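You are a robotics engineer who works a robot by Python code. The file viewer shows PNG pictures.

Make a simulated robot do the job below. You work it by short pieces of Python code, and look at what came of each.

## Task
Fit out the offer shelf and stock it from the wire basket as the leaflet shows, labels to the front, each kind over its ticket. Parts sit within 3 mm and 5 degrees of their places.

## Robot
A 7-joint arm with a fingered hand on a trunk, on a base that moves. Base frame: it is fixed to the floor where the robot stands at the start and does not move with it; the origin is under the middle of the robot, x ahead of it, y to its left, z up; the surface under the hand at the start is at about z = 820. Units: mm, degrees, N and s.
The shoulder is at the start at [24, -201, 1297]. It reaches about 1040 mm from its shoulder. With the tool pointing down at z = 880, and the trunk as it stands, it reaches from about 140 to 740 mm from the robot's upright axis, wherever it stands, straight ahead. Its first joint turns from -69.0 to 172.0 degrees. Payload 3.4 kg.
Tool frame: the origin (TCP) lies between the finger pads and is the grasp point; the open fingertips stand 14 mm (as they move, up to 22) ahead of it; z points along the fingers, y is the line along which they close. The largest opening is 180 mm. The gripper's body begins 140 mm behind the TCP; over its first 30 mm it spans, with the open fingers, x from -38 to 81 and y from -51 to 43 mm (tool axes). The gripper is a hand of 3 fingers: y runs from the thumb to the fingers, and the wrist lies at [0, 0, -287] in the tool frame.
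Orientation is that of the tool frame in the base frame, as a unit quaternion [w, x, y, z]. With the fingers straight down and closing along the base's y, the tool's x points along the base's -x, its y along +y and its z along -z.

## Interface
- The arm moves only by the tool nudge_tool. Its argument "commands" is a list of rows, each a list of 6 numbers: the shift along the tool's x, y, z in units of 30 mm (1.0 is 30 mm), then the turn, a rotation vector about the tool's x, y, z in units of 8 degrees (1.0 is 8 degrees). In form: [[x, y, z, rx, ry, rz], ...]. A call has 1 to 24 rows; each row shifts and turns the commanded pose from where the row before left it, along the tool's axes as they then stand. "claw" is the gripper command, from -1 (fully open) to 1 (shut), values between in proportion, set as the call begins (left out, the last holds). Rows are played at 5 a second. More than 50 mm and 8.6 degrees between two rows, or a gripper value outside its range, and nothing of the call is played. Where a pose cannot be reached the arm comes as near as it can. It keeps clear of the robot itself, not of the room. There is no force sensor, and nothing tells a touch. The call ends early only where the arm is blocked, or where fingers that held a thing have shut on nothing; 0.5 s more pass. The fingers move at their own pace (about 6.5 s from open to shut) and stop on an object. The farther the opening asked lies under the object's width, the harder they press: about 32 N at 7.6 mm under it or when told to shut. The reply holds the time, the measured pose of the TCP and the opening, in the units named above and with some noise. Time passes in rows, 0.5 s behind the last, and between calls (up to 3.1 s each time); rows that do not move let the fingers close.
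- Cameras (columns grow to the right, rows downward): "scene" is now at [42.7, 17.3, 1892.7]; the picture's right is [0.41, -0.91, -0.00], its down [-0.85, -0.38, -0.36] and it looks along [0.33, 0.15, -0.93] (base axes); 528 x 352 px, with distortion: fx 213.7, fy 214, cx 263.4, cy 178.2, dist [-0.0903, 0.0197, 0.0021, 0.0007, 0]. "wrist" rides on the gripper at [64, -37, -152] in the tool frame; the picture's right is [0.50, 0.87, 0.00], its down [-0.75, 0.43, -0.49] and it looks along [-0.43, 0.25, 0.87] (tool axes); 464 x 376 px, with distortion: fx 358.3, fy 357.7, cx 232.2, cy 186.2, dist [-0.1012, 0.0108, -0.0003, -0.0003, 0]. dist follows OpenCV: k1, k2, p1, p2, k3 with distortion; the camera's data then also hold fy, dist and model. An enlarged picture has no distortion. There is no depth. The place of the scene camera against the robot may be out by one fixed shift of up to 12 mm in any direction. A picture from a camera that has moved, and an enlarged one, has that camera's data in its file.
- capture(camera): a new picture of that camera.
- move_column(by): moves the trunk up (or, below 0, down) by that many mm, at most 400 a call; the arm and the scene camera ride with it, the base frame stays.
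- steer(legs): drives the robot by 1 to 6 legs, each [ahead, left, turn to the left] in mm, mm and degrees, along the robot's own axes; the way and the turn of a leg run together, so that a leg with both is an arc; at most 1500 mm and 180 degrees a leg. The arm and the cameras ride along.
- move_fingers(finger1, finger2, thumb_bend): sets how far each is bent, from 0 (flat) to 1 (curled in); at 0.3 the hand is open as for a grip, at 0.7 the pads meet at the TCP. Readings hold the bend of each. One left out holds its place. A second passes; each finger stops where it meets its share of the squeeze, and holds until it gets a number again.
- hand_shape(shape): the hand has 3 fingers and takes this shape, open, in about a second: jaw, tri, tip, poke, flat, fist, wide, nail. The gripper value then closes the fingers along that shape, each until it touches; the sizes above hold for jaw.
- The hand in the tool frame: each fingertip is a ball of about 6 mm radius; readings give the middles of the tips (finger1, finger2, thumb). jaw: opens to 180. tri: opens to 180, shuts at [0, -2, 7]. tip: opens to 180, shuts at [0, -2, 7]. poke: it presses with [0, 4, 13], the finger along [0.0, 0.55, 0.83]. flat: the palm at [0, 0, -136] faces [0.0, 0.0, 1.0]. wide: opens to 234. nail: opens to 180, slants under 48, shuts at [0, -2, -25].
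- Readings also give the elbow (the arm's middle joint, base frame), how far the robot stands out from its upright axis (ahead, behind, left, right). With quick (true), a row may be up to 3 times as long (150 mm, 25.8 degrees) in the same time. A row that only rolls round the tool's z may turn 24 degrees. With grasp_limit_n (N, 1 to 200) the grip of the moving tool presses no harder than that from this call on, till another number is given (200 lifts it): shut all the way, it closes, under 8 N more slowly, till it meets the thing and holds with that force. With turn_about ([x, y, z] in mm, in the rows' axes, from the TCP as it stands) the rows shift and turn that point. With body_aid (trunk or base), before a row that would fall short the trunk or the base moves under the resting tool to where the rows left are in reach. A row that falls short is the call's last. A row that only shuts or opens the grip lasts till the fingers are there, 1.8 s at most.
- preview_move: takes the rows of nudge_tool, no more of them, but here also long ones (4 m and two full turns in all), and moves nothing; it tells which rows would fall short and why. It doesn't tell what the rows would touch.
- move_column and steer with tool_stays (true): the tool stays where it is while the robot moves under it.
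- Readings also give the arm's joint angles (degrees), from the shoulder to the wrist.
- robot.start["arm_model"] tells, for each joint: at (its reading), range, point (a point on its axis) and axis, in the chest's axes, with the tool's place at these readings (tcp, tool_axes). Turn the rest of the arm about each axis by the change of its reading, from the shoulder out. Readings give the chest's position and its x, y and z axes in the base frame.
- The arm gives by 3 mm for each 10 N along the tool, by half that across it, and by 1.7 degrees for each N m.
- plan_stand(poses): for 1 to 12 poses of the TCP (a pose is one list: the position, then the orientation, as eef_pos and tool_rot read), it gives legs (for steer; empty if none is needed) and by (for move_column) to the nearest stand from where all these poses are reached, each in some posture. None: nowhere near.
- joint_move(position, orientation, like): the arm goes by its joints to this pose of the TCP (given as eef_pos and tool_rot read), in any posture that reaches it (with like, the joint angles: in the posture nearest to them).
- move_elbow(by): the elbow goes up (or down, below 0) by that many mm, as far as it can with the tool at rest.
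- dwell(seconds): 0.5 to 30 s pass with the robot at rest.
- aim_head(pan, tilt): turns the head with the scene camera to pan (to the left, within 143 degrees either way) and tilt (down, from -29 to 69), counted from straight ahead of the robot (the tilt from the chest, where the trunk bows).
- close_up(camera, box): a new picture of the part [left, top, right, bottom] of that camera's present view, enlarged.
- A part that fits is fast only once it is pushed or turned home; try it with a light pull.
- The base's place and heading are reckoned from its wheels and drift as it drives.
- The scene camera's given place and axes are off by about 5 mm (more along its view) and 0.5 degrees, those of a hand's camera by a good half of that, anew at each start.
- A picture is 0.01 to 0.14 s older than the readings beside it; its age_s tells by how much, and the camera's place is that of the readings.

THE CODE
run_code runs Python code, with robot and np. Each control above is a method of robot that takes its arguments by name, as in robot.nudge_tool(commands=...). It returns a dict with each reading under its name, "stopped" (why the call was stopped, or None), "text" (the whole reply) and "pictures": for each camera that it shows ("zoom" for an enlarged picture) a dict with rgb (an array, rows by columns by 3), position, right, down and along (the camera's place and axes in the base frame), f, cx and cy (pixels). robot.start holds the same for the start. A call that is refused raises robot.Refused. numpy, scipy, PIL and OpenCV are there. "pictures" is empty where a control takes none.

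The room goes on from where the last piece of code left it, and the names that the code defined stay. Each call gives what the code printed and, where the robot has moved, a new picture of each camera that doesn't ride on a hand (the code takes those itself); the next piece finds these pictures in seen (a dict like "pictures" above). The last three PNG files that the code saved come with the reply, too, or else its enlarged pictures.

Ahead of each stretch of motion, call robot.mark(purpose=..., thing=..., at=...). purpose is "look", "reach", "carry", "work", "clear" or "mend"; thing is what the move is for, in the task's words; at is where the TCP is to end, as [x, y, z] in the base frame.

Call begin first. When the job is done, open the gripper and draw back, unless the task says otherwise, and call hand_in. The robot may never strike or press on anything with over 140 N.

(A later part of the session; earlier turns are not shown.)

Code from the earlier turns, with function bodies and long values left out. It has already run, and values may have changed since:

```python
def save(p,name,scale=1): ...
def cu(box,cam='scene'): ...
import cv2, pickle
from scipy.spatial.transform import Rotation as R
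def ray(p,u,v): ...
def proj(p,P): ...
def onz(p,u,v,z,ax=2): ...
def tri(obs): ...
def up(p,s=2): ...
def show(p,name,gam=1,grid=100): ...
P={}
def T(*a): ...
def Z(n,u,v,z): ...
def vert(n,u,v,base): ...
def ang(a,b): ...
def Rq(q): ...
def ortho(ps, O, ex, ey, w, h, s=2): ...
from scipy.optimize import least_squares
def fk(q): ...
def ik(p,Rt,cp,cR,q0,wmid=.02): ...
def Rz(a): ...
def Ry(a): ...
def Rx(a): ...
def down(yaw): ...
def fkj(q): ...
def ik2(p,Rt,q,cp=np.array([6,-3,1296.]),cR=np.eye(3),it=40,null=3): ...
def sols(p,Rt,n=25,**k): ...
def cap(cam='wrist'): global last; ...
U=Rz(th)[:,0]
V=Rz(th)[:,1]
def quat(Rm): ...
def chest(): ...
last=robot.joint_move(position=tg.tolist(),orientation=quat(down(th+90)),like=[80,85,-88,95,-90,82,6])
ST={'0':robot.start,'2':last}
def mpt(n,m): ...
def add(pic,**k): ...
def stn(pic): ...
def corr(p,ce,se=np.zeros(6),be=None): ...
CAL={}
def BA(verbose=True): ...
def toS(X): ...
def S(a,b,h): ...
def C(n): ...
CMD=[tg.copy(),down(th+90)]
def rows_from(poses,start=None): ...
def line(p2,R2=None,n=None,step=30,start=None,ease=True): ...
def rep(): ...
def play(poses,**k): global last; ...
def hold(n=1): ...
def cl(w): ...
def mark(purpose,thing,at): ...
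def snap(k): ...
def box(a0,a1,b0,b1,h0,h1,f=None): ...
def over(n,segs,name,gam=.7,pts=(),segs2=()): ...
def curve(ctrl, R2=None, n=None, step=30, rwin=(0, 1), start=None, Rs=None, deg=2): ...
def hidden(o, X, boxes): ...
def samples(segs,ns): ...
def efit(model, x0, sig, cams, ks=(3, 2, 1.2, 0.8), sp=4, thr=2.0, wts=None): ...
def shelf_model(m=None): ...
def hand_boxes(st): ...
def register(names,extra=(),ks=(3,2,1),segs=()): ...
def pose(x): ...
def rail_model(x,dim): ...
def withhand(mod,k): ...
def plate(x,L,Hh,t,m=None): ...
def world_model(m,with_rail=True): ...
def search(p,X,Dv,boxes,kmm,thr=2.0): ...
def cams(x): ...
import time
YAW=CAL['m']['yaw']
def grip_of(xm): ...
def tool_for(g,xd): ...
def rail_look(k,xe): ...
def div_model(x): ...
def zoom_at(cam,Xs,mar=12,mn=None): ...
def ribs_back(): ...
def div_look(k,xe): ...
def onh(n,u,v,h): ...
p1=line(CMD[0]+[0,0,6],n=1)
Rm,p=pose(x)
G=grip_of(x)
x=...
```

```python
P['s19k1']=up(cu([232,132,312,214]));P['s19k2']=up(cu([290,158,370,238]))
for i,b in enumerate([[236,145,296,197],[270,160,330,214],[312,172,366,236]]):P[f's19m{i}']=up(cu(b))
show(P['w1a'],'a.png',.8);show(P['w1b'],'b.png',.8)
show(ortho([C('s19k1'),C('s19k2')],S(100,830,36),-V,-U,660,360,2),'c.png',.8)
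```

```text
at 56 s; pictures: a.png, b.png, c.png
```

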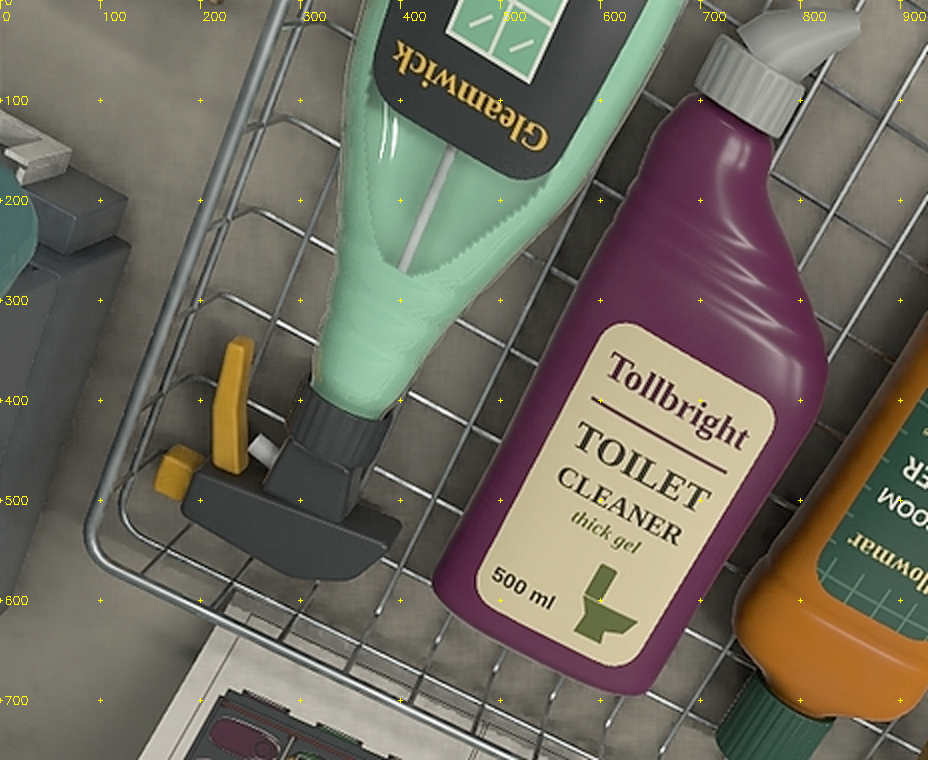

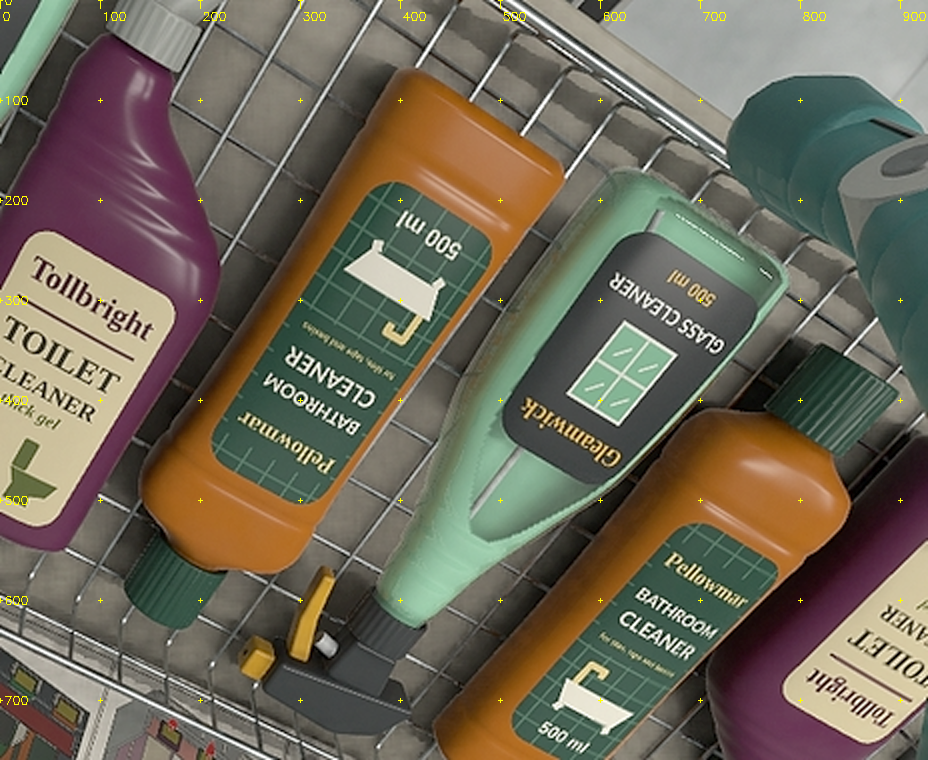

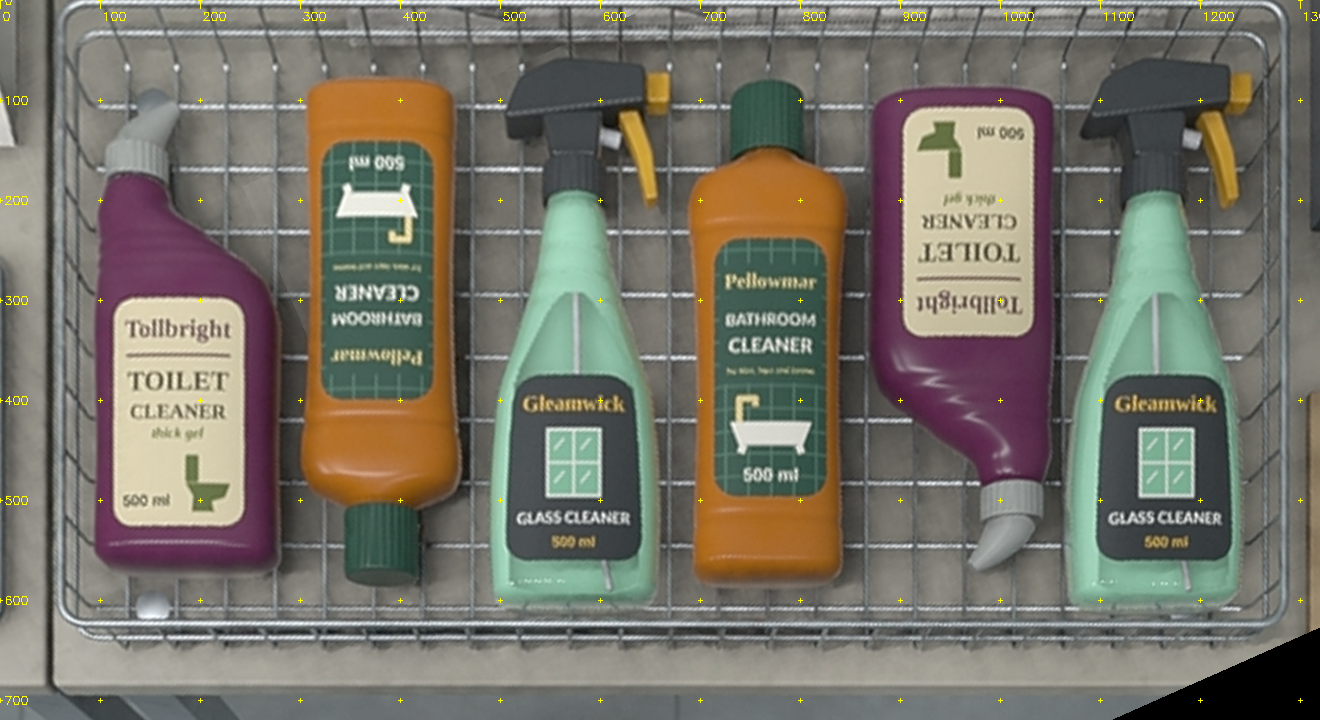

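```python
from scipy.interpolate import PchipInterpolator as PC
# kind: knots z, half width, half thickness, centre offset (left +), exponent, label (half width, z0, z1)
SH=dict(
 o=dict(z=[0,1.5,6,35,90,150,170,186,200,211,214,243,245],w=[32,35,37,37,35.5,36,37.5,39,33,19,17.5,17,15],t=[18,21,23,23,22,22.5,23,23.5,21,16,17.5,17,15],c=[0]*13,n=[3]*8+[2.6,2.1,2,2,2],lab=[27.5,32,160]),
 g=dict(z=[0,1.5,7,25,70,100,130,160,180,200,203,221],w=[35,38,40.5,41.5,41.5,38,30,21,17,15,15.5,15.5],t=[18,21,23.5,24.5,24.5,23.5,21,17.5,16,15,15.5,15.5],c=[0]*12,n=[2.7]*5+[2.6,2.4,2.2,2,2,2,2],lab=[32,11,102]),
 p=dict(z=[0,1.5,7,60,125,145,165,180,193,196,211],w=[40,43,45,45.5,45.5,42,29,19,15,15,15],t=[19,22,24,24.5,24.5,24,21,17,14.5,15,15],c=[0,0,0,0,0,3,15,24,26.5,26.5,26.5],n=[2.8]*5+[2.7,2.4,2.1,2,2,2],lab=[32,13,126]))
def prof(sh,z): return PC(sh['z'],np.array([sh['w'],sh['t'],sh['c'],sh['n']],float).T)(z).T
def surf(sh,z,t):
    w,tt,c,n=prof(sh,z);cs,sn=np.cos(t),np.sin(t);r=(np.abs(cs)**n+np.abs(sn)**n)**(-1/n)
    return np.c_[-tt*r*cs,c+w*r*sn,z]
def front(sh,y,z):
    w,tt,c,n=prof(sh,z);return np.c_[-tt*np.clip(1-np.abs((y-c)/w)**n,1e-4,1)**(1/n),y,z]
def label_pts(sh):
    lw,z0,z1=sh['lab'];a=np.linspace(.1,.9,22);b=np.linspace(-.65,.65,12)
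    y=np.r_[[lw]*22,[-lw]*22,b*lw,b*lw];z=np.r_[z0+(z1-z0)*a,z0+(z1-z0)*a,[z0]*12,[z1]*12];X=front(sh,y,z)
    dz=front(sh,y,z+.2)-X;dy=front(sh,y+.2,z)-X;D=np.r_[dz[:44],dy[44:]];N=np.cross(dz,dy)
    return X,D/np.linalg.norm(D,axis=1)[:,None],N/np.linalg.norm(N,axis=1)[:,None]
def inside(sh,X):
    z=X[:,2];w,tt,c,n=prof(sh,np.clip(z,0,sh['z'][-1]));return (z>.3)&(z<sh['z'][-1])&(np.abs(X[:,0]/(tt-.5))**n+np.abs((X[:,1]-c)/(w-.5))**n<1)
def occl(o,X,bodies):
    d=o-X;d/=np.linalg.norm(d,axis=1)[:,None];ts=np.arange(6,300,6);Y=(X[:,None]+ts[None,:,None]*d[:,None]).reshape(-1,3);h=np.zeros(len(X),bool)
    for sh,Rm,p in bodies:h|=inside(sh,(Y-p)@Rm).reshape(len(X),-1).any(1)
    return h
def contour(sh,o):
    zs=np.r_[.05,.3,.8,1.5,3,np.arange(6,sh['z'][-1]-2.5,3.5),sh['z'][-1]-np.array([1.5,.8,.1])];ts=np.linspace(0,2*np.pi,73);Zg,Tg=np.meshgrid(zs,ts,indexing='ij')
    def nrm(z,t):
        X=surf(sh,z,t);N=np.cross(surf(sh,z+.04,t)-X,surf(sh,z,t+1e-3)-X);return X,N/np.linalg.norm(N,axis=1)[:,None]
    X,N=nrm(Zg.ravel(),Tg.ravel());g=((o-X)*N).sum(1).reshape(Zg.shape);out=[]
    i,j=np.where(g[:,:-1]*g[:,1:]<0);f=g[i,j]/(g[i,j]-g[i,j+1]);z=zs[i];t=ts[j]+f*(ts[1])
    i,j=np.where(g[:-1]*g[1:]<0);f=g[i,j]/(g[i,j]-g[i+1,j]);z=np.r_[z,zs[i]+f*(zs[i+1]-zs[i])];t=np.r_[t,ts[j]]
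    j=np.where(g[0]*(-o[2])<0)[0];z=np.r_[z,[.05]*len(j)];t=np.r_[t,ts[j]]
    X,N=nrm(z,t);D=np.cross(N,o-X)
    if len(j):D[-len(j):]=(surf(sh,z,t+1e-3)-X)[-len(j):]
    return z,t,D/np.linalg.norm(D,axis=1)[:,None]
def bpts(b,p,bodies):
    sh,Rm,t0=b;o=(p['position']-t0)@Rm;z,t,D=contour(sh,o);XL,DL,NL=label_pts(sh);v=o-XL
    X=np.r_[surf(sh,z,t),XL]@Rm.T+t0;D=np.r_[D,DL]@Rm.T
    ok=np.r_[np.ones(len(z),bool),(v*NL).sum(1)/np.linalg.norm(v,axis=1)>.15]&~occl(p['position'],X,bodies)
    return z,t,X,D,ok
def bfit(model,x0,sig,cams,ks=(4,2.5,1.5,1),others=(),boxes=(),thr=1.5,quiet=False):
    x=np.array(x0,float);x0=x.copy();sig=np.array(sig,float)
    for k in ks:
        bs=model(x);M=[]
        for ci,p in enumerate(cams(x)):
            for bi,b in enumerate(bs):
                z,t,X,D,ok=bpts(b,p,list(bs)+list(others));ii=np.where(ok)[0]
                if not len(ii):continue
                i,q,n=search(p,X[ii],D[ii],boxes,k,thr)
                if len(i):M.append((ci,bi,z,t,ii[i],q,n))
        def f(y):
            bs=model(y);cs=cams(y);L=[label_pts(b[0])[0] for b in bs];r=[]
            for ci,bi,z,t,i,q,n in M:
                sh,Rm,t0=bs[bi];X=np.r_[surf(sh,z,t),L[bi]][i]@Rm.T+t0;dep=np.linalg.norm(X.mean(0)-cs[ci]['position'])
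                r.append(((proj(cs[ci],X)-q)*n).sum(1)/max(2,.5*cs[ci]['f']/dep))
            return np.concatenate(r+[(y-x0)/sig*.25]*16)
        s_=least_squares(f,x,loss='cauchy',f_scale=.8,x_scale=sig,max_nfev=12);x=s_.x
    r=s_.fun[:-16*len(x)];print('  n',[len(m[4]) for m in M],'med',(2*np.median(np.abs(r))).round(2),'inl',(np.abs(r)<1).mean().round(2),*(() if quiet else ('x',x,'sd',np.sqrt(np.diag(np.linalg.pinv(s_.jac.T@s_.jac))))))
    return x
def bover(n,bs,name,gam=.75,segs2=()):
    p=C(n);q=dict(p);im=(255*(p['rgb']/255.)**gam).astype(np.uint8)
    for b in bs:
        z,t,X,D,ok=bpts(b,p,bs);X=X[ok&((X-p['position'])@p['along']>30)]
        if len(X):
          for u,v in proj(p,X):
            if abs(u)<3e3 and abs(v)<3e3:cv2.circle(im,(int(u*16),int(v*16)),16,(0,255,255) if b[0]['lab'][2]>110 else (255,0,0),-1,cv2.LINE_AA,4)
    q['rgb']=im;over(q,[],name,1,segs2=segs2)
LIE={1:Ry(90),-1:Rz(180)@Ry(90),0:np.eye(3)}
def bpose(x,d):
    Rm,p=pose(np.array(x,float));return Rm@LIE[d],p
BT=dict(p1=[1,[-182.5,736.5,35,0,0,0]],o2=[-1,[56.5,639.5,34,0,0,0]],g3=[1,[-199,543,35,0,0,0]],o4=[1,[-189,446.5,34,0,0,0]],p5=[-1,[51.5,349,35,0,0,0]],g6=[1,[-199,253,35,0,0,0]])
def body(n):return (SH[n[0]],*bpose(BT[n][1],BT[n][0]))
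register(['w1a','w1d'],ks=(2,1))
BN=['w0k1','w0k2','w1a','w1b','w1c','w2k','s19m0','s19m1','s19m2']
for n in BN:P[n]['occ']=hand_boxes(ST[stn(n)[1:]])
bs=[body(n) for n in BT]
bover('w0k1',bs,'a.png');bover('w1b',bs,'b.png');bover('s19m0',bs,'c.png')
```

```text
n [27, 84] med px 0.34 x [ 0.28  1.11 -0.24 -0.02 -0.08  0.1 ] sd [0.55 0.59 0.56 0.06 0.06 0.07]
at 56 s; pictures: a.png, b.png, c.png
```

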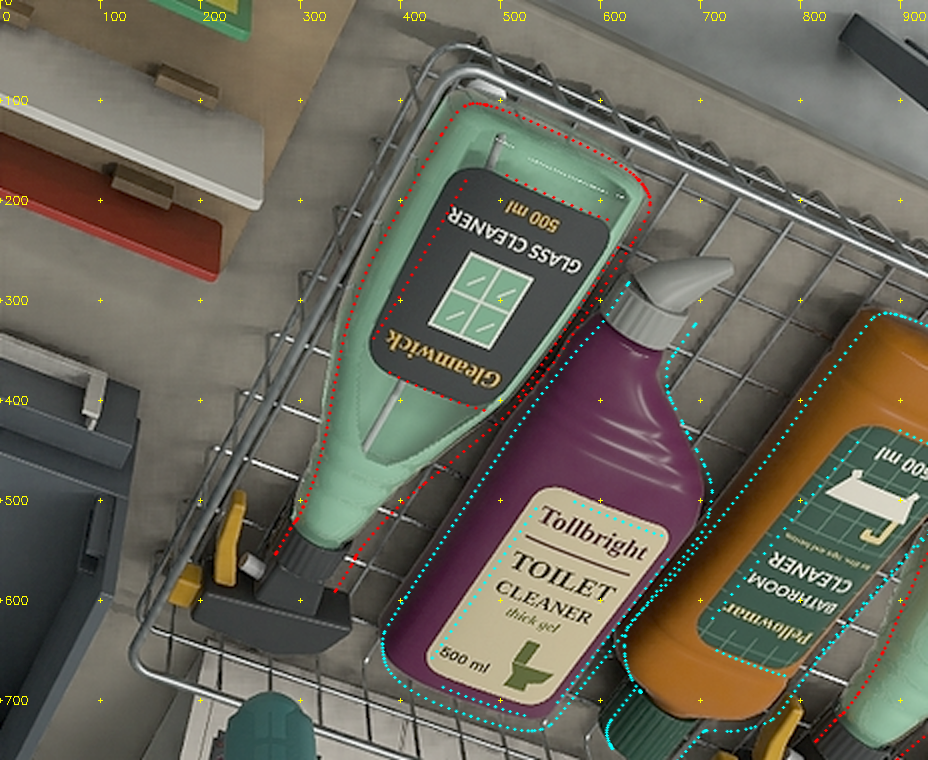

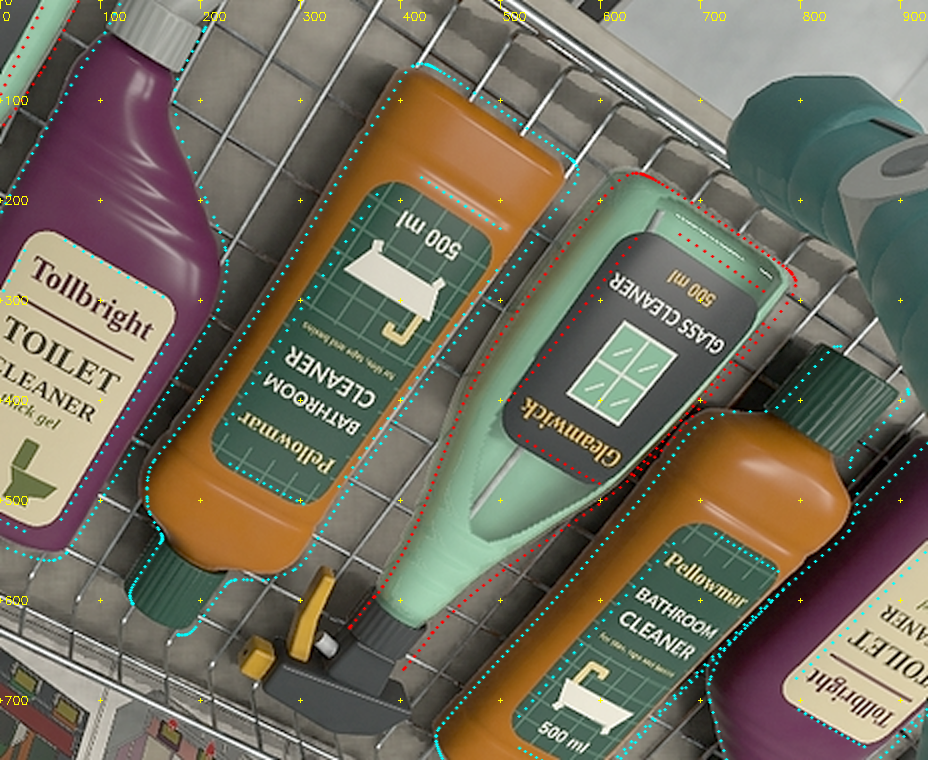

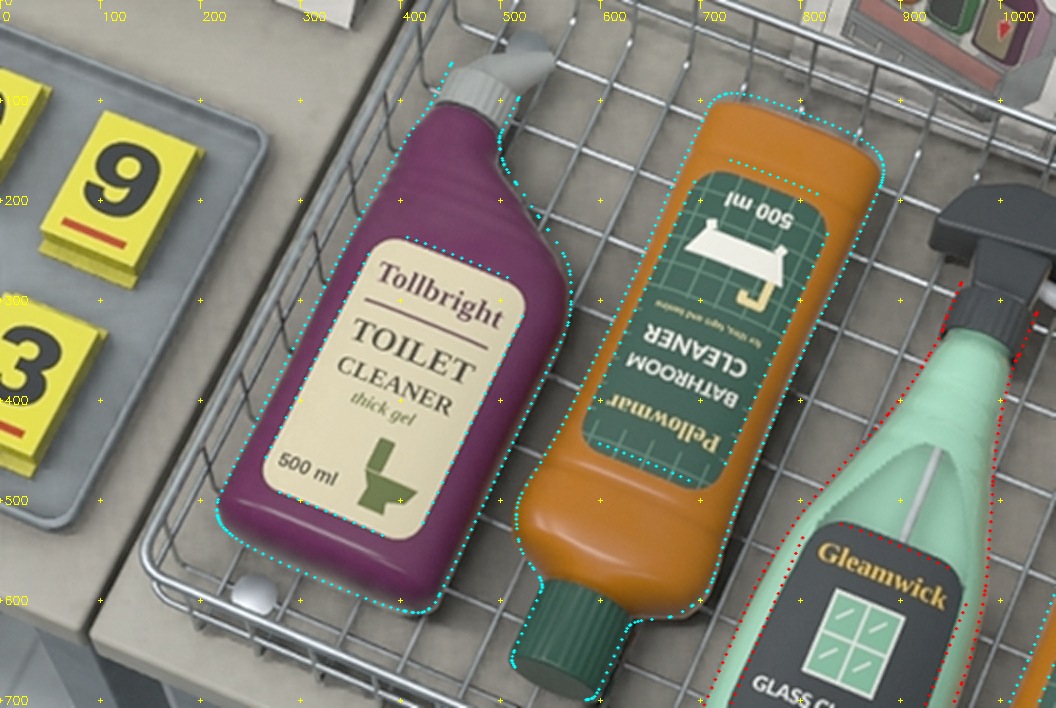

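```python
print(toS(tri([(C('w0k1'),533,527),(C('w1a'),592,398)])[0]))
for n in BT:BT[n][1][2]=30.
SH['g']['lab']=[31,17,106];SH['o']['lab']=[27.5,35,162]
import copy
def fit_kind(kind,ks,shape=True):
    ns=[n for n in BT if n[0]==kind];sh0=copy.deepcopy(SH[kind]);K=len(sh0['z'])
    def mk(x):
        sh=dict(sh0)
        if shape:
            y=x[12:];sh['w']=np.array(sh0['w'])+y[:K]+y[-3];sh['t']=np.array(sh0['t'])+y[K:2*K]+y[-2];sh['c']=np.array(sh0['c'])+(y[2*K:3*K]*(np.array(sh0['c'])>0));sh['lab']=np.array(sh0['lab'])+y[3*K:3*K+3];sh['n']=2+(np.array(sh0['n'])-2)*(1+y[-1])
        return sh
    model=lambda x:[(mk(x),*bpose(x[6*i:6*i+6],BT[n][0])) for i,n in enumerate(ns)]
    x0=np.r_[BT[ns[0]][1],BT[ns[1]][1]];sig=[4,4,4,.7,.5,1]*2
    if shape:x0=np.r_[x0,np.zeros(3*K+6)];sig=sig+[1]*K+[.7]*K+[1.5]*K+[3,3,3,2,2,.3]
    x=bfit(model,x0,sig,lambda x:CS,ks=ks,others=[body(n) for n in BT if n[0]!=kind],quiet=True)
    SH[kind]=mk(x)
    for i,n in enumerate(ns):BT[n][1]=x[6*i:6*i+6];print(n,BT[n][1])
CS=[C(n) for n in BN];t0=time.time()
for kind in 'ogp':fit_kind(kind,(5,3,2,1.2));print({k:np.round(v,1) for k,v in SH[kind].items()},time.time()-t0)
bs=[body(n) for n in BT]
bover('w0k1',bs,'a.png');bover('w1b',bs,'b.png');bover('s19m0',bs,'c.png')
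```

```text
[-46.95 324.58  47.25]
  n [216, 80, 304, 129, 222, 309, 276, 196, 316, 13, 236, 327, 278] med 0.49 inl 0.92
o2 [ 58.02 640.    26.31  -0.13   0.17   0.02]
o4 [-187.75  445.37   26.45    0.02    0.1     0.05]
{'z': array([  0. ,   1.5,   6. ,  35. ,  90. , 150. , 170. , 186. , 200. , 211. , 214. , 243. , 245. ]), 'w': array([29.9, 31.5, 37.4, 36.8, 35.4, 37. , 38.5, 40.1, 34.8, 16.4, 18.8, 18.5, 16. ]), 't': array([14.6, 18.6, 23.1, 23.4, 23.7, 23.4, 23.1, 23.7, 20.7, 15.3, 18.8, 17.9, 15.5]), 'c': array([0., 0., 0., 0., 0., 0., 0., 0., 0., 0., 0., 0., 0.]), 'n': array([3.3, 3.3, 3.3, 3.3, 3.3, 3.3, 3.3, 3.3, 2.8, 2.1, 2. , 2. , 2. ]), 'lab': array([ 27.9,  35.2, 162.8])} 9.14558744430542
  n [68, 270, 122, 121, 135, 237, 18, 171, 234, 168, 265, 12, 97, 261] med 0.77 inl 0.81
g3 [-199.64  542.13   25.93   -0.69   -0.42    0.15]
g6 [-199.86  250.82   24.88    0.34   -0.44   -0.01]
{'z': array([  0. ,   1.5,   7. ,  25. ,  70. , 100. , 130. , 160. , 180. , 200. , 203. , 221. ]), 'w': array([36.5, 39.1, 41.2, 42.5, 41.8, 39.3, 31. , 21.2, 17.4, 13.9, 16.4, 15.9]), 't': array([19.1, 22.4, 24.9, 27.1, 28.1, 25.7, 21.7, 18.4, 16.7, 14.3, 15.6, 15.9]), 'c': array([0., 0., 0., 0., 0., 0., 0., 0., 0., 0., 0., 0.]), 'n': array([2.8, 2.8, 2.8, 2.8, 2.8, 2.7, 2.5, 2.2, 2. , 2. , 2. , 2. ]), 'lab': array([ 32.8,  15.2, 107.1])} 16.072080612182617
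  n [256, 256, 247, 39, 147, 79, 33, 20, 264, 73, 171, 250] med 0.49 inl 0.93
p1 [-181.54  737.26   28.06   -0.14   -0.02   -0.1 ]
p5 [ 51.56 348.45  26.7    0.25   0.3    0.14]
{'z': array([  0. ,   1.5,   7. ,  60. , 125. , 145. , 165. , 180. , 193. , 196. , 211. ]), 'w': array([39. , 41.9, 45.5, 44.9, 45.9, 40.5, 28.3, 19. , 15.2, 15.6, 14.2]), 't': array([19.2, 21.1, 25.6, 25.8, 24.9, 23.2, 20.4, 16.8, 14.5, 15.2, 15.2]), 'c': array([ 0. ,  0. ,  0. ,  0. ,  0. ,  4.3, 16.3, 25.8, 25.9, 25.8, 26.4]), 'n': array([3.2, 3.2, 3.2, 3.2, 3.2, 3.1, 2.6, 2.2, 2. , 2. , 2. ]), 'lab': array([ 32. ,  13.8, 125.7])} 21.434561252593994
at 56 s; pictures: a.png, b.png, c.png
```

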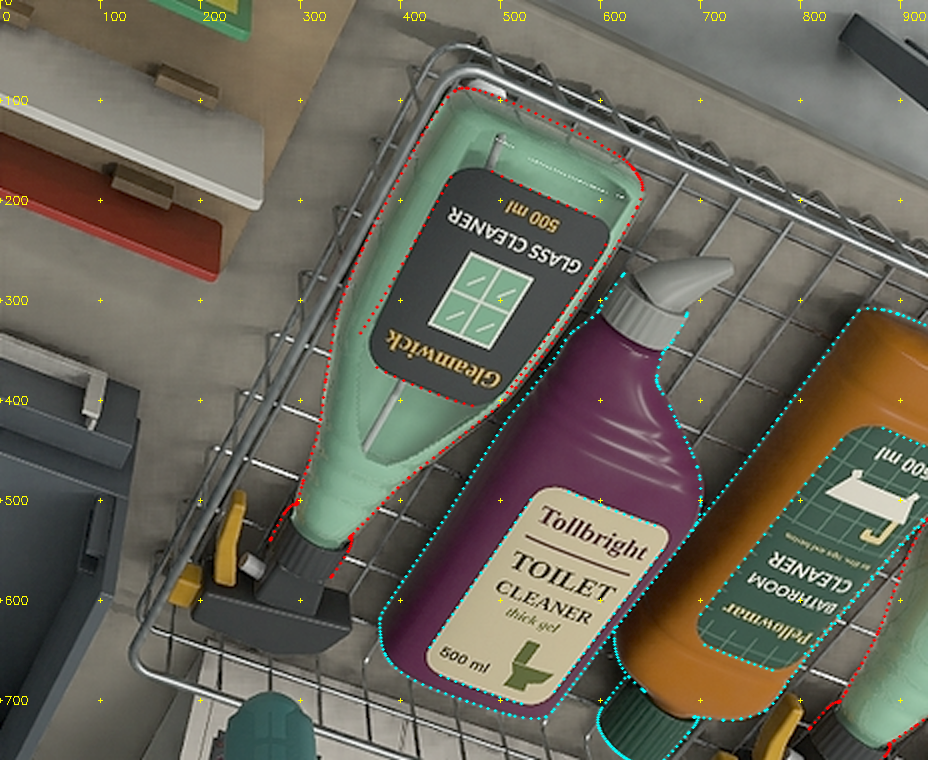

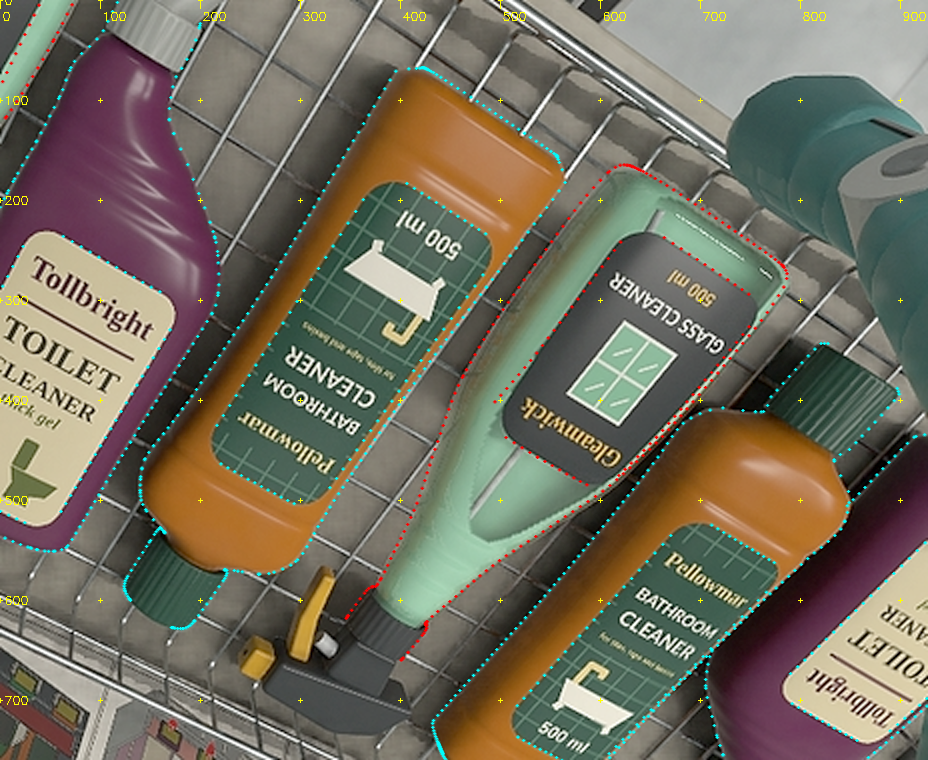

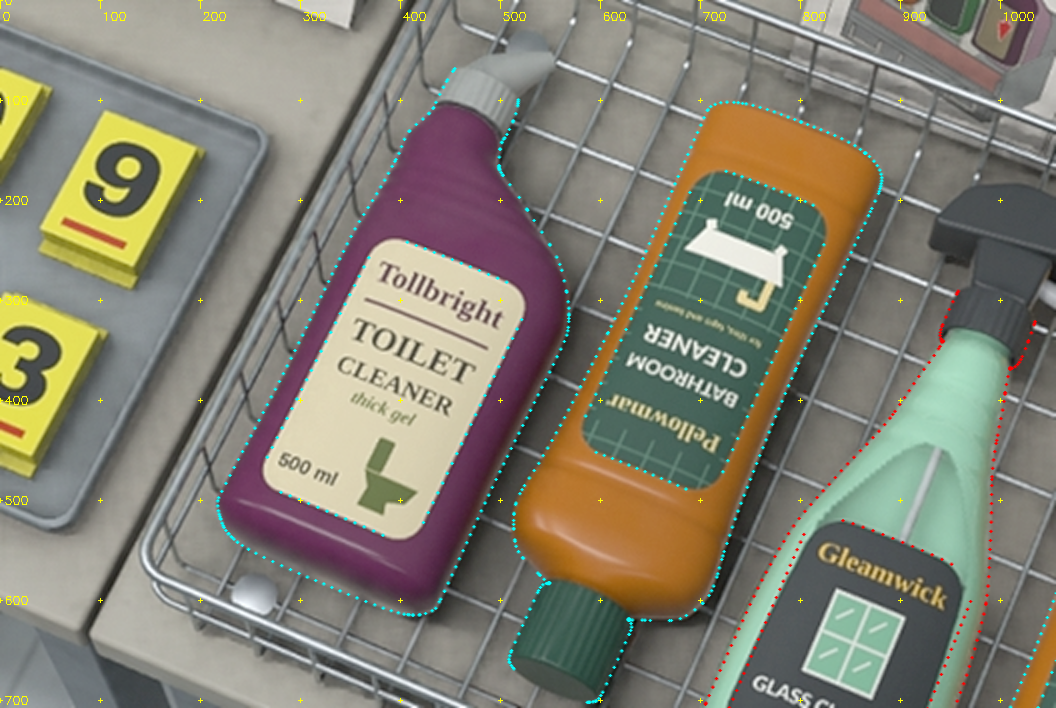

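```python
def label_pts(sh):
    lw,z0,z1=sh['lab'];a=np.linspace(.1,.9,22);b=np.linspace(-.65,.65,12)
    y=np.r_[[lw]*22,[-lw]*22,b*lw,b*lw];z=np.r_[z0+(z1-z0)*a,z0+(z1-z0)*a,[z0]*12,[z1]*12];k=lambda z:prof(sh,z)[0]/prof(sh,np.array([60.]))[0]
    X=front(sh,y*k(z),z);dz=front(sh,y*k(z+.2),z+.2)-X;dy=front(sh,y*k(z)+.2,z)-X;D=np.r_[dz[:44],dy[44:]];N=np.cross(dz,dy)
    return X,D/np.linalg.norm(D,axis=1)[:,None],N/np.linalg.norm(N,axis=1)[:,None]
for kind in 'ogp':fit_kind(kind,(2,1.2));print({k:np.round(SH[kind][k],1) for k in('w','t','lab')})
def hub(k,u,v,off):
    st=ST[k];Rm=Rq(st['tool_rot'])@Rz(30);o,d=ray(C('w'+k),u/2-.25,v/2-.25);o=(o-st['eef_pos'])@Rm;d=d@Rm;return o+d*(-off-o[1])/d[1]
print(hub('0',915,122,7.5),hub('3',683,219,7.5),hub('4',600,264,7.5),hub('3',873,291,8.5),hub('4',778,322,8.5))
def line_a(*obs):
    A=[];b=[]
    for n,u,v in obs:
        o,d=ray(C(n),u,v);o=toS(o);d=d@Rz(YAW);nn=np.array([d[2],-d[1]]);nn/=np.linalg.norm(nn);A.append(nn);b.append(nn@o[1:])
    return np.linalg.lstsq(np.array(A),np.array(b),rcond=None)[0]
over('w1c',[],'a.png');over('s19m2',[],'b.png');over('w2k',[],'c.png')
```

```text
n [216, 74, 305, 130, 208, 284, 264, 191, 307, 13, 234, 322, 278] med 0.52 inl 0.93
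o2 [ 58.44 639.98  26.34  -0.17   0.17   0.02]
o4 [-188.27  445.4    26.39    0.04    0.06    0.03]
{'w': array([29. , 30.3, 37.4, 36.7, 35.6, 36.7, 38.5, 40.1, 35.4, 17.3, 18.7, 18.5, 17.1]), 't': array([12.9, 17. , 23.1, 23.7, 23.5, 24.1, 23. , 23.7, 20.8, 15.2, 19.1, 18.2, 16.3]), 'lab': array([ 28. ,  35.7, 163.3])}
  n [64, 272, 116, 126, 145, 236, 17, 171, 242, 173, 271, 12, 100, 267] med 0.66 inl 0.88
g3 [-199.43  542.26   25.36   -0.89   -0.59    0.1 ]
g6 [-199.67  250.97   24.4     0.08   -0.54   -0.04]
{'w': array([36.8, 39.2, 41.1, 42.9, 41.6, 38.9, 31.1, 21.1, 17.4, 14. , 16.4, 15.9]), 't': array([19.1, 22.9, 25.5, 27.5, 28.5, 26.8, 21.8, 18.6, 16.7, 14. , 15.6, 15.8]), 'lab': array([ 32.7,  15.1, 106.8])}
  n [262, 262, 245, 39, 147, 78, 33, 20, 263, 72, 172, 250] med 0.49 inl 0.93
p1 [-181.62  737.3    27.95   -0.27   -0.06   -0.11]
p5 [ 51.68 348.44  26.76   0.26   0.28   0.14]
{'w': array([38.5, 41.6, 45.5, 45. , 45.8, 40.6, 28.4, 19.1, 15.3, 15.6, 14.4]), 't': array([18.9, 20.8, 25.7, 25.6, 24.9, 22.5, 19.2, 16.4, 14.2, 15.4, 14.9]), 'lab': array([ 31.8,  13.9, 125.8])}
[ 90.56  -7.5  -31.41] [ 49.19  -7.5  -23.79] [ 31.85  -7.5  -23.12] [ 61.03  -8.5  -73.64] [ 49.64  -8.5  -69.04]
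at 56 s; pictures: a.png, b.png, c.png
```

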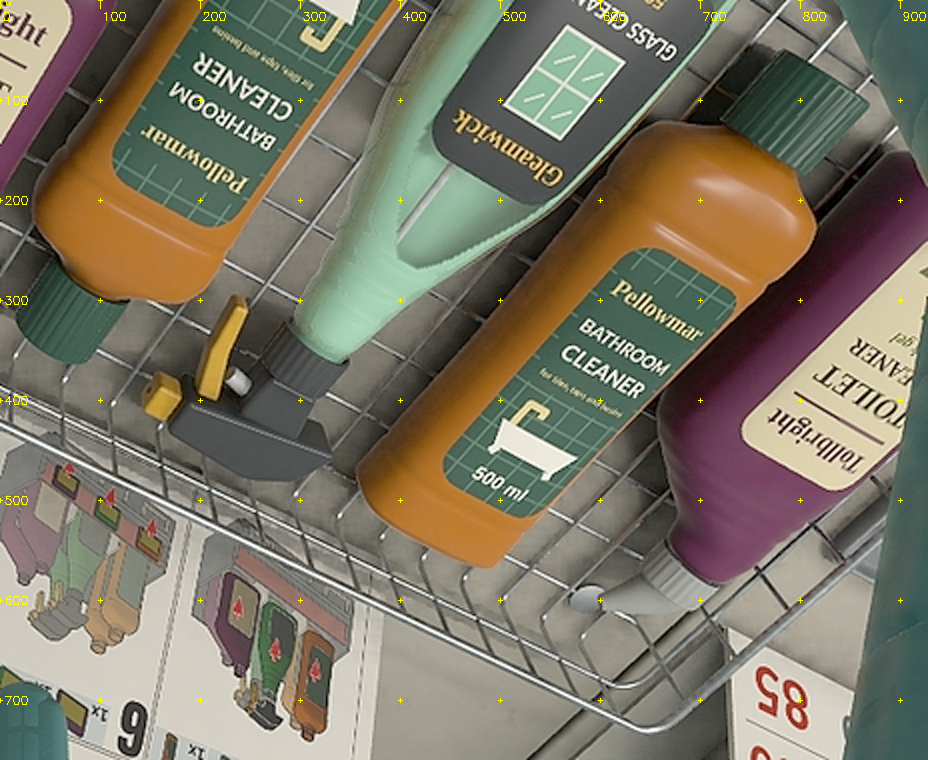

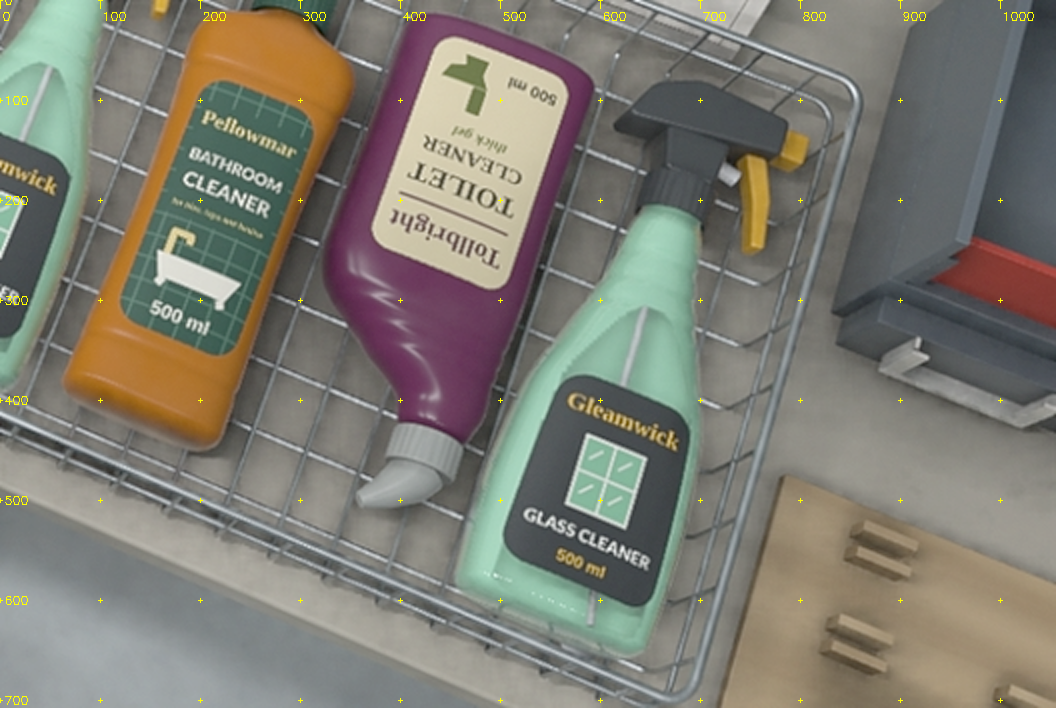

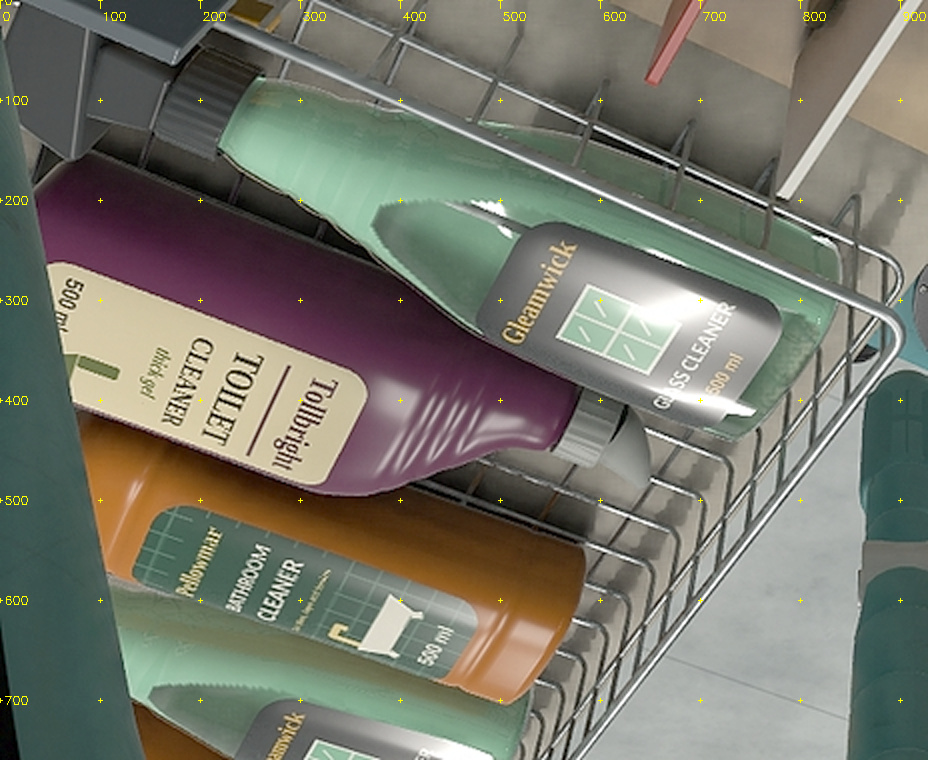

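```python
print(line_a(('w2k',400,108),('s19m2',803,300)),line_a(('w1c',800,610),('s19m0',290,280)))
print(onh('s19m2',400,583,60),onh('s19m2',750,33,60))
from scipy.optimize import brentq
from scipy.spatial import cKDTree
def finger(r):
    B=np.array([25.3,-145.5]);Ls=[80,50.5,38.6]
    def ch(t):an=np.radians([0,-t,-1.6*t]);return np.r_[[[0,0]],np.cumsum(np.c_[np.sin(an),np.cos(an)]*np.array(Ls)[:,None],0)]
    d=np.array([r,7])-B;t=brentq(lambda t:np.linalg.norm(ch(t)[-1])-min(np.linalg.norm(d),169),0,80);c=ch(t);a=np.arctan2(d[0],d[1])-np.arctan2(c[-1,0],c[-1,1])
    return B+c@np.array([[np.cos(a),-np.sin(a)],[np.sin(a),np.cos(a)]])
print(finger(96),finger(25.8),finger(5.5))
def spheres(rs):
    X=[];Rr=[];N=[]
    for r,an,nm in zip(rs,(30,150,-90),('f1','f2','th')):
        c=finger(r)
        for i,(r0,r1) in enumerate(((10.5,10.5),(10.5,9),(9,6.8))):
            for t in np.linspace(0,1,12):
                q=c[i]+(c[i+1]-c[i])*t;X.append(Rz(an)@[q[0],0,q[1]]);Rr.append(r0+(r1-r0)*t if i<2 else (9 if t<.2 else 7.7 if t<.85 else 6.8));N.append(f'{nm}{i}')
    for z in np.arange(-180,-330,-15):X.append([0,0,z]);Rr.append(48 if z>-220 else 55);N.append('body')
    X.append([70,-40,-162]);Rr.append(24);N.append('cam')
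    return np.array(X),np.array(Rr),np.array(N)
def cloud(kind):
    sh=SH[kind];Zg,Tg=np.meshgrid(np.arange(0,sh['z'][-1],2.),np.linspace(0,2*np.pi,110));X=surf(sh,Zg.ravel(),Tg.ravel())
    def blk(x,y,z):return np.stack(np.meshgrid(*[np.linspace(a,b,int((b-a)/3)+2) for a,b in(x,y,z)]),-1).reshape(-1,3)
    if kind=='g':X=np.r_[X,blk((-13,13),(-47,35),(240,268)),blk((-12,12),(-16,16),(221,240)),blk((-6,6),(-41,-27),(196,240))]
    if kind=='p':X=np.r_[X,blk((-9,9),(5,38),(211,237))]
    return X
CL={k:cloud(k) for k in 'ogp'}
def sboxes():
    W=CAL['m']['W']/2;D=CAL['m']['D']
    return dict(base=((0,-W,0),(D,W,58.1)),wallL=((0,W-6,0),(D,W,117.8)),wallR=((0,-W,0),(D,-W+6,117.8)),back=((D-6,-W,0),(D,W,189)),bar=((-13.5,-W+6,0),(0,W-6,41.3)),rail=((6,-W,58),(10.5,W,106)),divL=((10,51,58),(153,55,132.3)),divR=((10,-54.3,58),(153,-50.3,132.3)),
      table=((-240,-1500,-30),(260,1500,3)),rimR=((-215,RIM[0]-2.5,0),(85,RIM[0]+2.5,RIM[2]+2.5)),rimL=((-215,RIM[1]-2.5,0),(85,RIM[1]+2.5,RIM[2]+2.5)),rimF=((-220,RIM[0],0),(-215,RIM[1],RIM[2]+2.5)),rimB=((81,RIM[0],0),(86,RIM[1],RIM[2]+2.5)))
RIM=[190,797,58]
def clear(Xw,rad,names,skip=(),top=3):
    out=[];Xs=toS(Xw)
    for n,(lo,hi) in sboxes().items():
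        if n in skip:continue
        d=np.linalg.norm(np.maximum(np.maximum(lo-Xs,Xs-hi),0),axis=1)-rad;i=d.argmin();out.append((round(float(d[i]),1),n,str(names[i])))
    for n in BT:
        if n in skip:continue
        sh,Rm,p=body(n);d=TREE[n[0]].query((Xw-p)@Rm,distance_upper_bound=120)[0]-rad;i=d.argmin();out.append((round(float(d[i]),1),n,str(names[i])))
    return sorted(out)[:top]
TREE={k:cKDTree(v) for k,v in CL.items()}
def hclear(ps,rs,skip=(),top=3):
    X,Rr,N=spheres(rs);return clear(X@ps[1].T+ps[0],Rr,N,skip,top)
RN=np.array([[0,0,1],[0,-1,0],[1,0,0.]]).T
def grasp(kind,zt,y0,roll=0,dep=0):
    # y0: TCP to the bottle's right
    g=(np.array([dep,-y0,zt],float),RN@Rz(-roll));rs=[];cs=[]
    for an in(30,150,-90):
        r=np.arange(115,0,-.25);X=(np.c_[r,0*r,0*r+7]@Rz(an).T)@g[1].T+g[0];d=TREE[kind].query(X)[0];ins=inside(SH[kind],X)
        i=np.where((d>6)&~ins&(np.cumsum(ins)==0))[0][-1];rs.append(r[i]);cs.append(X[i,1:])
    return g,np.array(rs),np.array(cs)
def btool(g,x,d):
    Rm,p=bpose(x,d);return p+Rm@g[0],Rm@g[1]
LANE=dict(o=105.9,g=0,p=-105.9);ROW=dict(back=115.1,front=47.8)
def evalg(n,row,zt,y0,roll=0,op=(9,9,5),dep=0):
    g,rs,cs=grasp(n[0],zt,y0,roll,dep);print(n,zt,y0,roll,'r',rs,'contacts y,z',cs.round(0).tolist())
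    print('    pick',hclear(btool(g,BT[n][1],BT[n][0]),rs+op),'\n    place',hclear(btool(g,[ROW[row],LANE[n[0]],58.1,0,0,0],0),rs+op,skip=[n]))
for a in[(146,15,0),(138,14,10),(135,12,15),(130,12,15)]:evalg('g3','back',*a)
for a in[(148,24,0),(145,24,0),(142,24,5)]:evalg('o4','back',*a)
for a in[(114,38,0),(112,37,0)]:evalg('p5','back',*a)
```

```text
[195.46  59.25] [789.19  62.94]
[-217.51  321.2    60.  ] [ 90.22 250.2   60.  ]
[[  25.3  -145.5 ]
 [  66.65  -77.01]
 [  85.32  -30.09]
 [  96.      7.  ]] [[  25.3  -145.5 ]
 [  59.92  -73.38]
 [  48.57  -24.17]
 [  25.8     7.  ]] [[  25.3  -145.5 ]
 [  48.75  -69.01]
 [  31.46  -21.57]
 [   5.5     7.  ]]
g3 146 15 0 r [21.   61.   46.25] contacts y,z [[-26.0, 164.0], [-46.0, 93.0], [31.0, 146.0]]
    pick [(2.3, 'g3', 'f22'), (2.4, 'o4', 'f22'), (7.1, 'o2', 'th2')] 
    place [(-4.7, 'divR', 'f21'), (24.0, 'back', 'f22'), (31.9, 'rail', 'f20')]
g3 138 14 10 r [31.5 47.  52. ] contacts y,z [[-25.0, 168.0], [-44.0, 102.0], [37.0, 129.0]]
    pick [(0.2, 'o4', 'f22'), (3.4, 'o2', 'th2'), (3.7, 'g3', 'f12')] 
    place [(0.5, 'divR', 'f20'), (24.0, 'back', 'th2'), (33.2, 'rail', 'f20')]
g3 135 12 15 r [42.5 45.5 53.5] contacts y,z [[-23.0, 176.0], [-44.0, 103.0], [40.0, 121.0]]
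    pick [(-2.4, 'g3', 'f12'), (-1.0, 'o4', 'f22'), (1.8, 'o2', 'th2')] 
    place [(2.9, 'divR', 'f20'), (24.0, 'back', 'f22'), (32.0, 'divL', 'th0')]
g3 130 12 15 r [44.75 46.75 55.  ] contacts y,z [[-24.0, 173.0], [-45.0, 97.0], [41.0, 116.0]]
    pick [(-1.7, 'o4', 'f22'), (0.5, 'g3', 'f12'), (1.0, 'o2', 'th2')] 
    place [(-0.9, 'divR', 'f20'), (24.0, 'back', 'th2'), (26.9, 'divL', 'th0')]
o4 148 24 0 r [44.  35.5 66.5] contacts y,z [[-46.0, 186.0], [-42.0, 117.0], [42.0, 148.0]]
    pick [(-7.0, 'p5', 'f12'), (3.9, 'o4', 'f22'), (9.4, 'table', 'f12')] 
    place [(5.2, 'divL', 'f20'), (24.0, 'back', 'f22'), (39.3, 'rail', 'f20')]
o4 145 24 0 r [43.5  35.25 66.5 ] contacts y,z [[-46.0, 183.0], [-42.0, 114.0], [42.0, 145.0]]
    pick [(-7.3, 'p5', 'f12'), (3.8, 'o4', 'f22'), (9.4, 'table', 'f12')] 
    place [(2.4, 'divL', 'f20'), (24.0, 'back', 'f22'), (36.6, 'rail', 'f20')]
o4 142 24 5 r [51.5  30.75 66.5 ] contacts y,z [[-46.0, 189.0], [-42.0, 117.0], [42.0, 136.0]]
    pick [(-6.9, 'p5', 'f12'), (4.4, 'o4', 'th2'), (9.4, 'table', 'f12')] 
    place [(5.0, 'divL', 'f20'), (24.0, 'back', 'f22'), (38.0, 'rail', 'f20')]
p5 114 38 0 r [23.25 26.5  89.75] contacts y,z [[-50.0, 134.0], [-51.0, 91.0], [52.0, 114.0]]
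    pick [(-6.9, 'o4', 'f22'), (-0.3, 'p5', 'th2'), (4.8, 'g6', 'th2')] 
    place [(0.2, 'wallR', 'f20'), (12.9, 'rail', 'f20'), (24.0, 'back', 'th2')]
p5 112 37 0 r [25.5  28.25 88.75] contacts y,z [[-50.0, 134.0], [-51.0, 88.0], [52.0, 112.0]]
    pick [(-7.1, 'o4', 'f22'), (0.3, 'p5', 'th2'), (5.4, 'g6', 'th2')] 
    place [(-1.6, 'wallR', 'f20'), (10.5, 'rail', 'f20'), (24.0, 'back', 'th2')]
at 56 s; pictures: none, as the robot has not moved
```

```python
RIM=[195.5,789.2,61]
def grasp(kind,zt,y0,roll=0,dep=0):
    # y0>0: fingers on the bottle's right; y0<0: fingers on its left
    g=(np.array([dep,-y0,zt],float),RN@(Rz(-roll) if y0>0 else Rz(180+roll)));rs=[];cs=[]
    for an in(30,150,-90):
        r=np.arange(115,0,-.25);X=(np.c_[r,0*r,0*r+7]@Rz(an).T)@g[1].T+g[0];d=TREE[kind].query(X)[0];ins=inside(SH[kind],X)
        i=np.where((d>6)&~ins&(np.cumsum(ins)==0))[0][-1];rs.append(r[i]);cs.append(X[i,1:])
    return g,np.array(rs),np.array(cs)
evalg('g3','back',142,14,10,(6,6,6))
for a in[(115,-24,10),(112,-24,12),(118,-24,5)]:evalg('o4','back',*a,op=(9,9,1.5))
for a in[(117,38,0),(114,37,5)]:evalg('p5','back',*a)
def yawpath(y0,y1):
    R0=CMD[1].copy();w=R.from_matrix(down(y0).T@R0).as_rotvec()
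    return lambda g:down(y0+(y1-y0)*g)@R.from_rotvec(w*(1-g)).as_matrix()
def simq(poses):
    q=np.array(last['joint angles']);out=[]
    for p,Rm in poses:q,e,el=ik2(p,Rm,q,it=12,null=1,**chest());out.append(np.r_[q,e,el])
    return np.array(out).round(0)
g,rs,cs=grasp('g',142,14,10);pg=btool(g,BT['g3'][1][:3].tolist()+[0,0,0],1);print(toS(pg[0]),rs)
path=curve([S(81,-51,200),S(-20,60,225),S(-58,528,225),pg[0]+[0,0,95]],Rs=yawpath(YAW,YAW+190),step=36,rwin=(.08,.95));print(len(path),np.degrees(R.from_matrix(path[-1][1].T@pg[1]).magnitude()))
print(simq(path)[::5])
mark('clear','right divider',S(80,-51,170))
play(hold(1),claw=cl(30))
mark('reach','glass cleaner (green spray bottle)',pg[0])
play(path,claw=cl(84))
show(up(snap(20)),'a.png',.8)
```

```text
g3 142 14 10 r [29.75 45.75 50.75] contacts y,z [[-24.0, 170.0], [-43.0, 107.0], [36.0, 133.0]]
    pick [(2.1, 'g3', 'f12'), (2.3, 'o4', 'f22'), (3.6, 'o2', 'th2')] 
    place [(4.7, 'divR', 'f20'), (24.0, 'back', 'f22'), (37.7, 'rail', 'f20')]
o4 115 -24 10 r [27.25 60.   66.5 ] contacts y,z [[42.0, 94.0], [45.0, 171.0], [-41.0, 103.0]]
    pick [(-5.2, 'g3', 'f12'), (0.5, 'o4', 'f22'), (0.5, 'p5', 'th2')] 
    place [(-0.2, 'wallL', 'f10'), (17.3, 'rail', 'f10'), (18.0, 'divL', 'th0')]
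o4 112 -24 12 r [26. 69. 67.] contacts y,z [[41.0, 93.0], [45.0, 178.0], [-42.0, 98.0]]
    pick [(-5.9, 'g3', 'f12'), (0.5, 'o4', 'f22'), (3.4, 'p5', 'th2')] 
    place [(-0.1, 'wallL', 'f10'), (12.5, 'divL', 'th1'), (16.1, 'rail', 'f10')]
o4 118 -24 5 r [30.5 45.5 66. ] contacts y,z [[41.0, 93.0], [43.0, 159.0], [-42.0, 112.0]]
    pick [(-3.4, 'g3', 'f12'), (-2.9, 'p5', 'th2'), (0.9, 'o4', 'th2')] 
    place [(-4.0, 'wallL', 'f10'), (16.5, 'rail', 'f10'), (24.0, 'back', 'th2')]
p5 117 38 0 r [21.75 26.5  89.5 ] contacts y,z [[-49.0, 136.0], [-51.0, 94.0], [52.0, 117.0]]
    pick [(-7.2, 'o4', 'f22'), (-0.3, 'p5', 'th2'), (4.1, 'g6', 'th2')] 
    place [(1.7, 'wallR', 'f20'), (15.5, 'rail', 'f20'), (24.0, 'back', 'th2')]
p5 114 37 5 r [26. 25. 89.] contacts y,z [[-48.0, 138.0], [-51.0, 94.0], [52.0, 106.0]]
    pick [(-7.3, 'o4', 'f22'), (0.2, 'p5', 'th2'), (7.6, 'g6', 'th2')] 
    place [(4.2, 'wallR', 'f20'), (16.4, 'rail', 'f20'), (23.2, 'divR', 'th2')]
[-57.43 528.26  25.36] [29.75 45.75 50.75]
32 1.4172238338055252e-14
[[  72.   60.  -63.   49. -101.   90.   78.    0.  390. -297. 1241.]
 [  76.   70.  -65.   73.  -96.   98.   75.    0.  344. -332. 1268.]
 [  77.   70.  -67.   90.  -93.   99.   58.    0.  345. -331. 1270.]
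 [  81.   62.  -71.  100.  -92.  101.   35.    0.  388. -302. 1269.]
 [  85.   50.  -76.  104.  -91.  100.   10.    0.  446. -248. 1274.]
 [  87.   37.  -82.  103.  -92.   97.  -12.    0.  497. -172. 1279.]
 [  84.   25.  -89.   98.  -96.   89.  -28.    0.  524.  -96. 1256.]]
t 57.0 stopped None pos [ 758.1 -302.   941.6] S [ 80.91 -50.52 120.35] err [0.41 0.3  0.12] rot err [ 0.09  0.15 -0.01] w 29.5 bend [0.63, 0.64, 0.63] tips [[17.6, 11.1, 6.1], [-17.7, 10.7, 7.3], [-0.3, -22.0, 8.6]] q [70.4, 60.6, -63.0, 50.2, -100.9, 88.6, 79.2]
t 62.4 stopped None pos [ 587.2  128.8 1041.3] S [-47.58 394.77 220.05] err [-0.32 -0.62  1.44] rot err [ 0.01 -0.02 -0.17] w 83.6 bend [0.51, 0.52, 0.51] tips [[42.4, 23.8, 7.5], [-41.7, 23.7, 7.5], [-0.6, -48.9, 8.1]] q [81.0, 41.3, -72.2, 104.1, -94.5, 103.4, -3.2]
t 64.5 stopped None pos [565.3 260.8 942.8] S [-56.62 528.27 121.55] err [0.81 0.09 1.19] rot err [0.11 0.02 0.33] w 83.6 bend [0.51, 0.52, 0.51] tips [[42.4, 23.8, 7.5], [-41.7, 23.7, 7.5], [-0.6, -48.9, 8.1]] q [75.6, 23.9, -80.2, 97.5, -103.6, 95.3, -28.7]
at 65 s; pictures: scene, a.png
```

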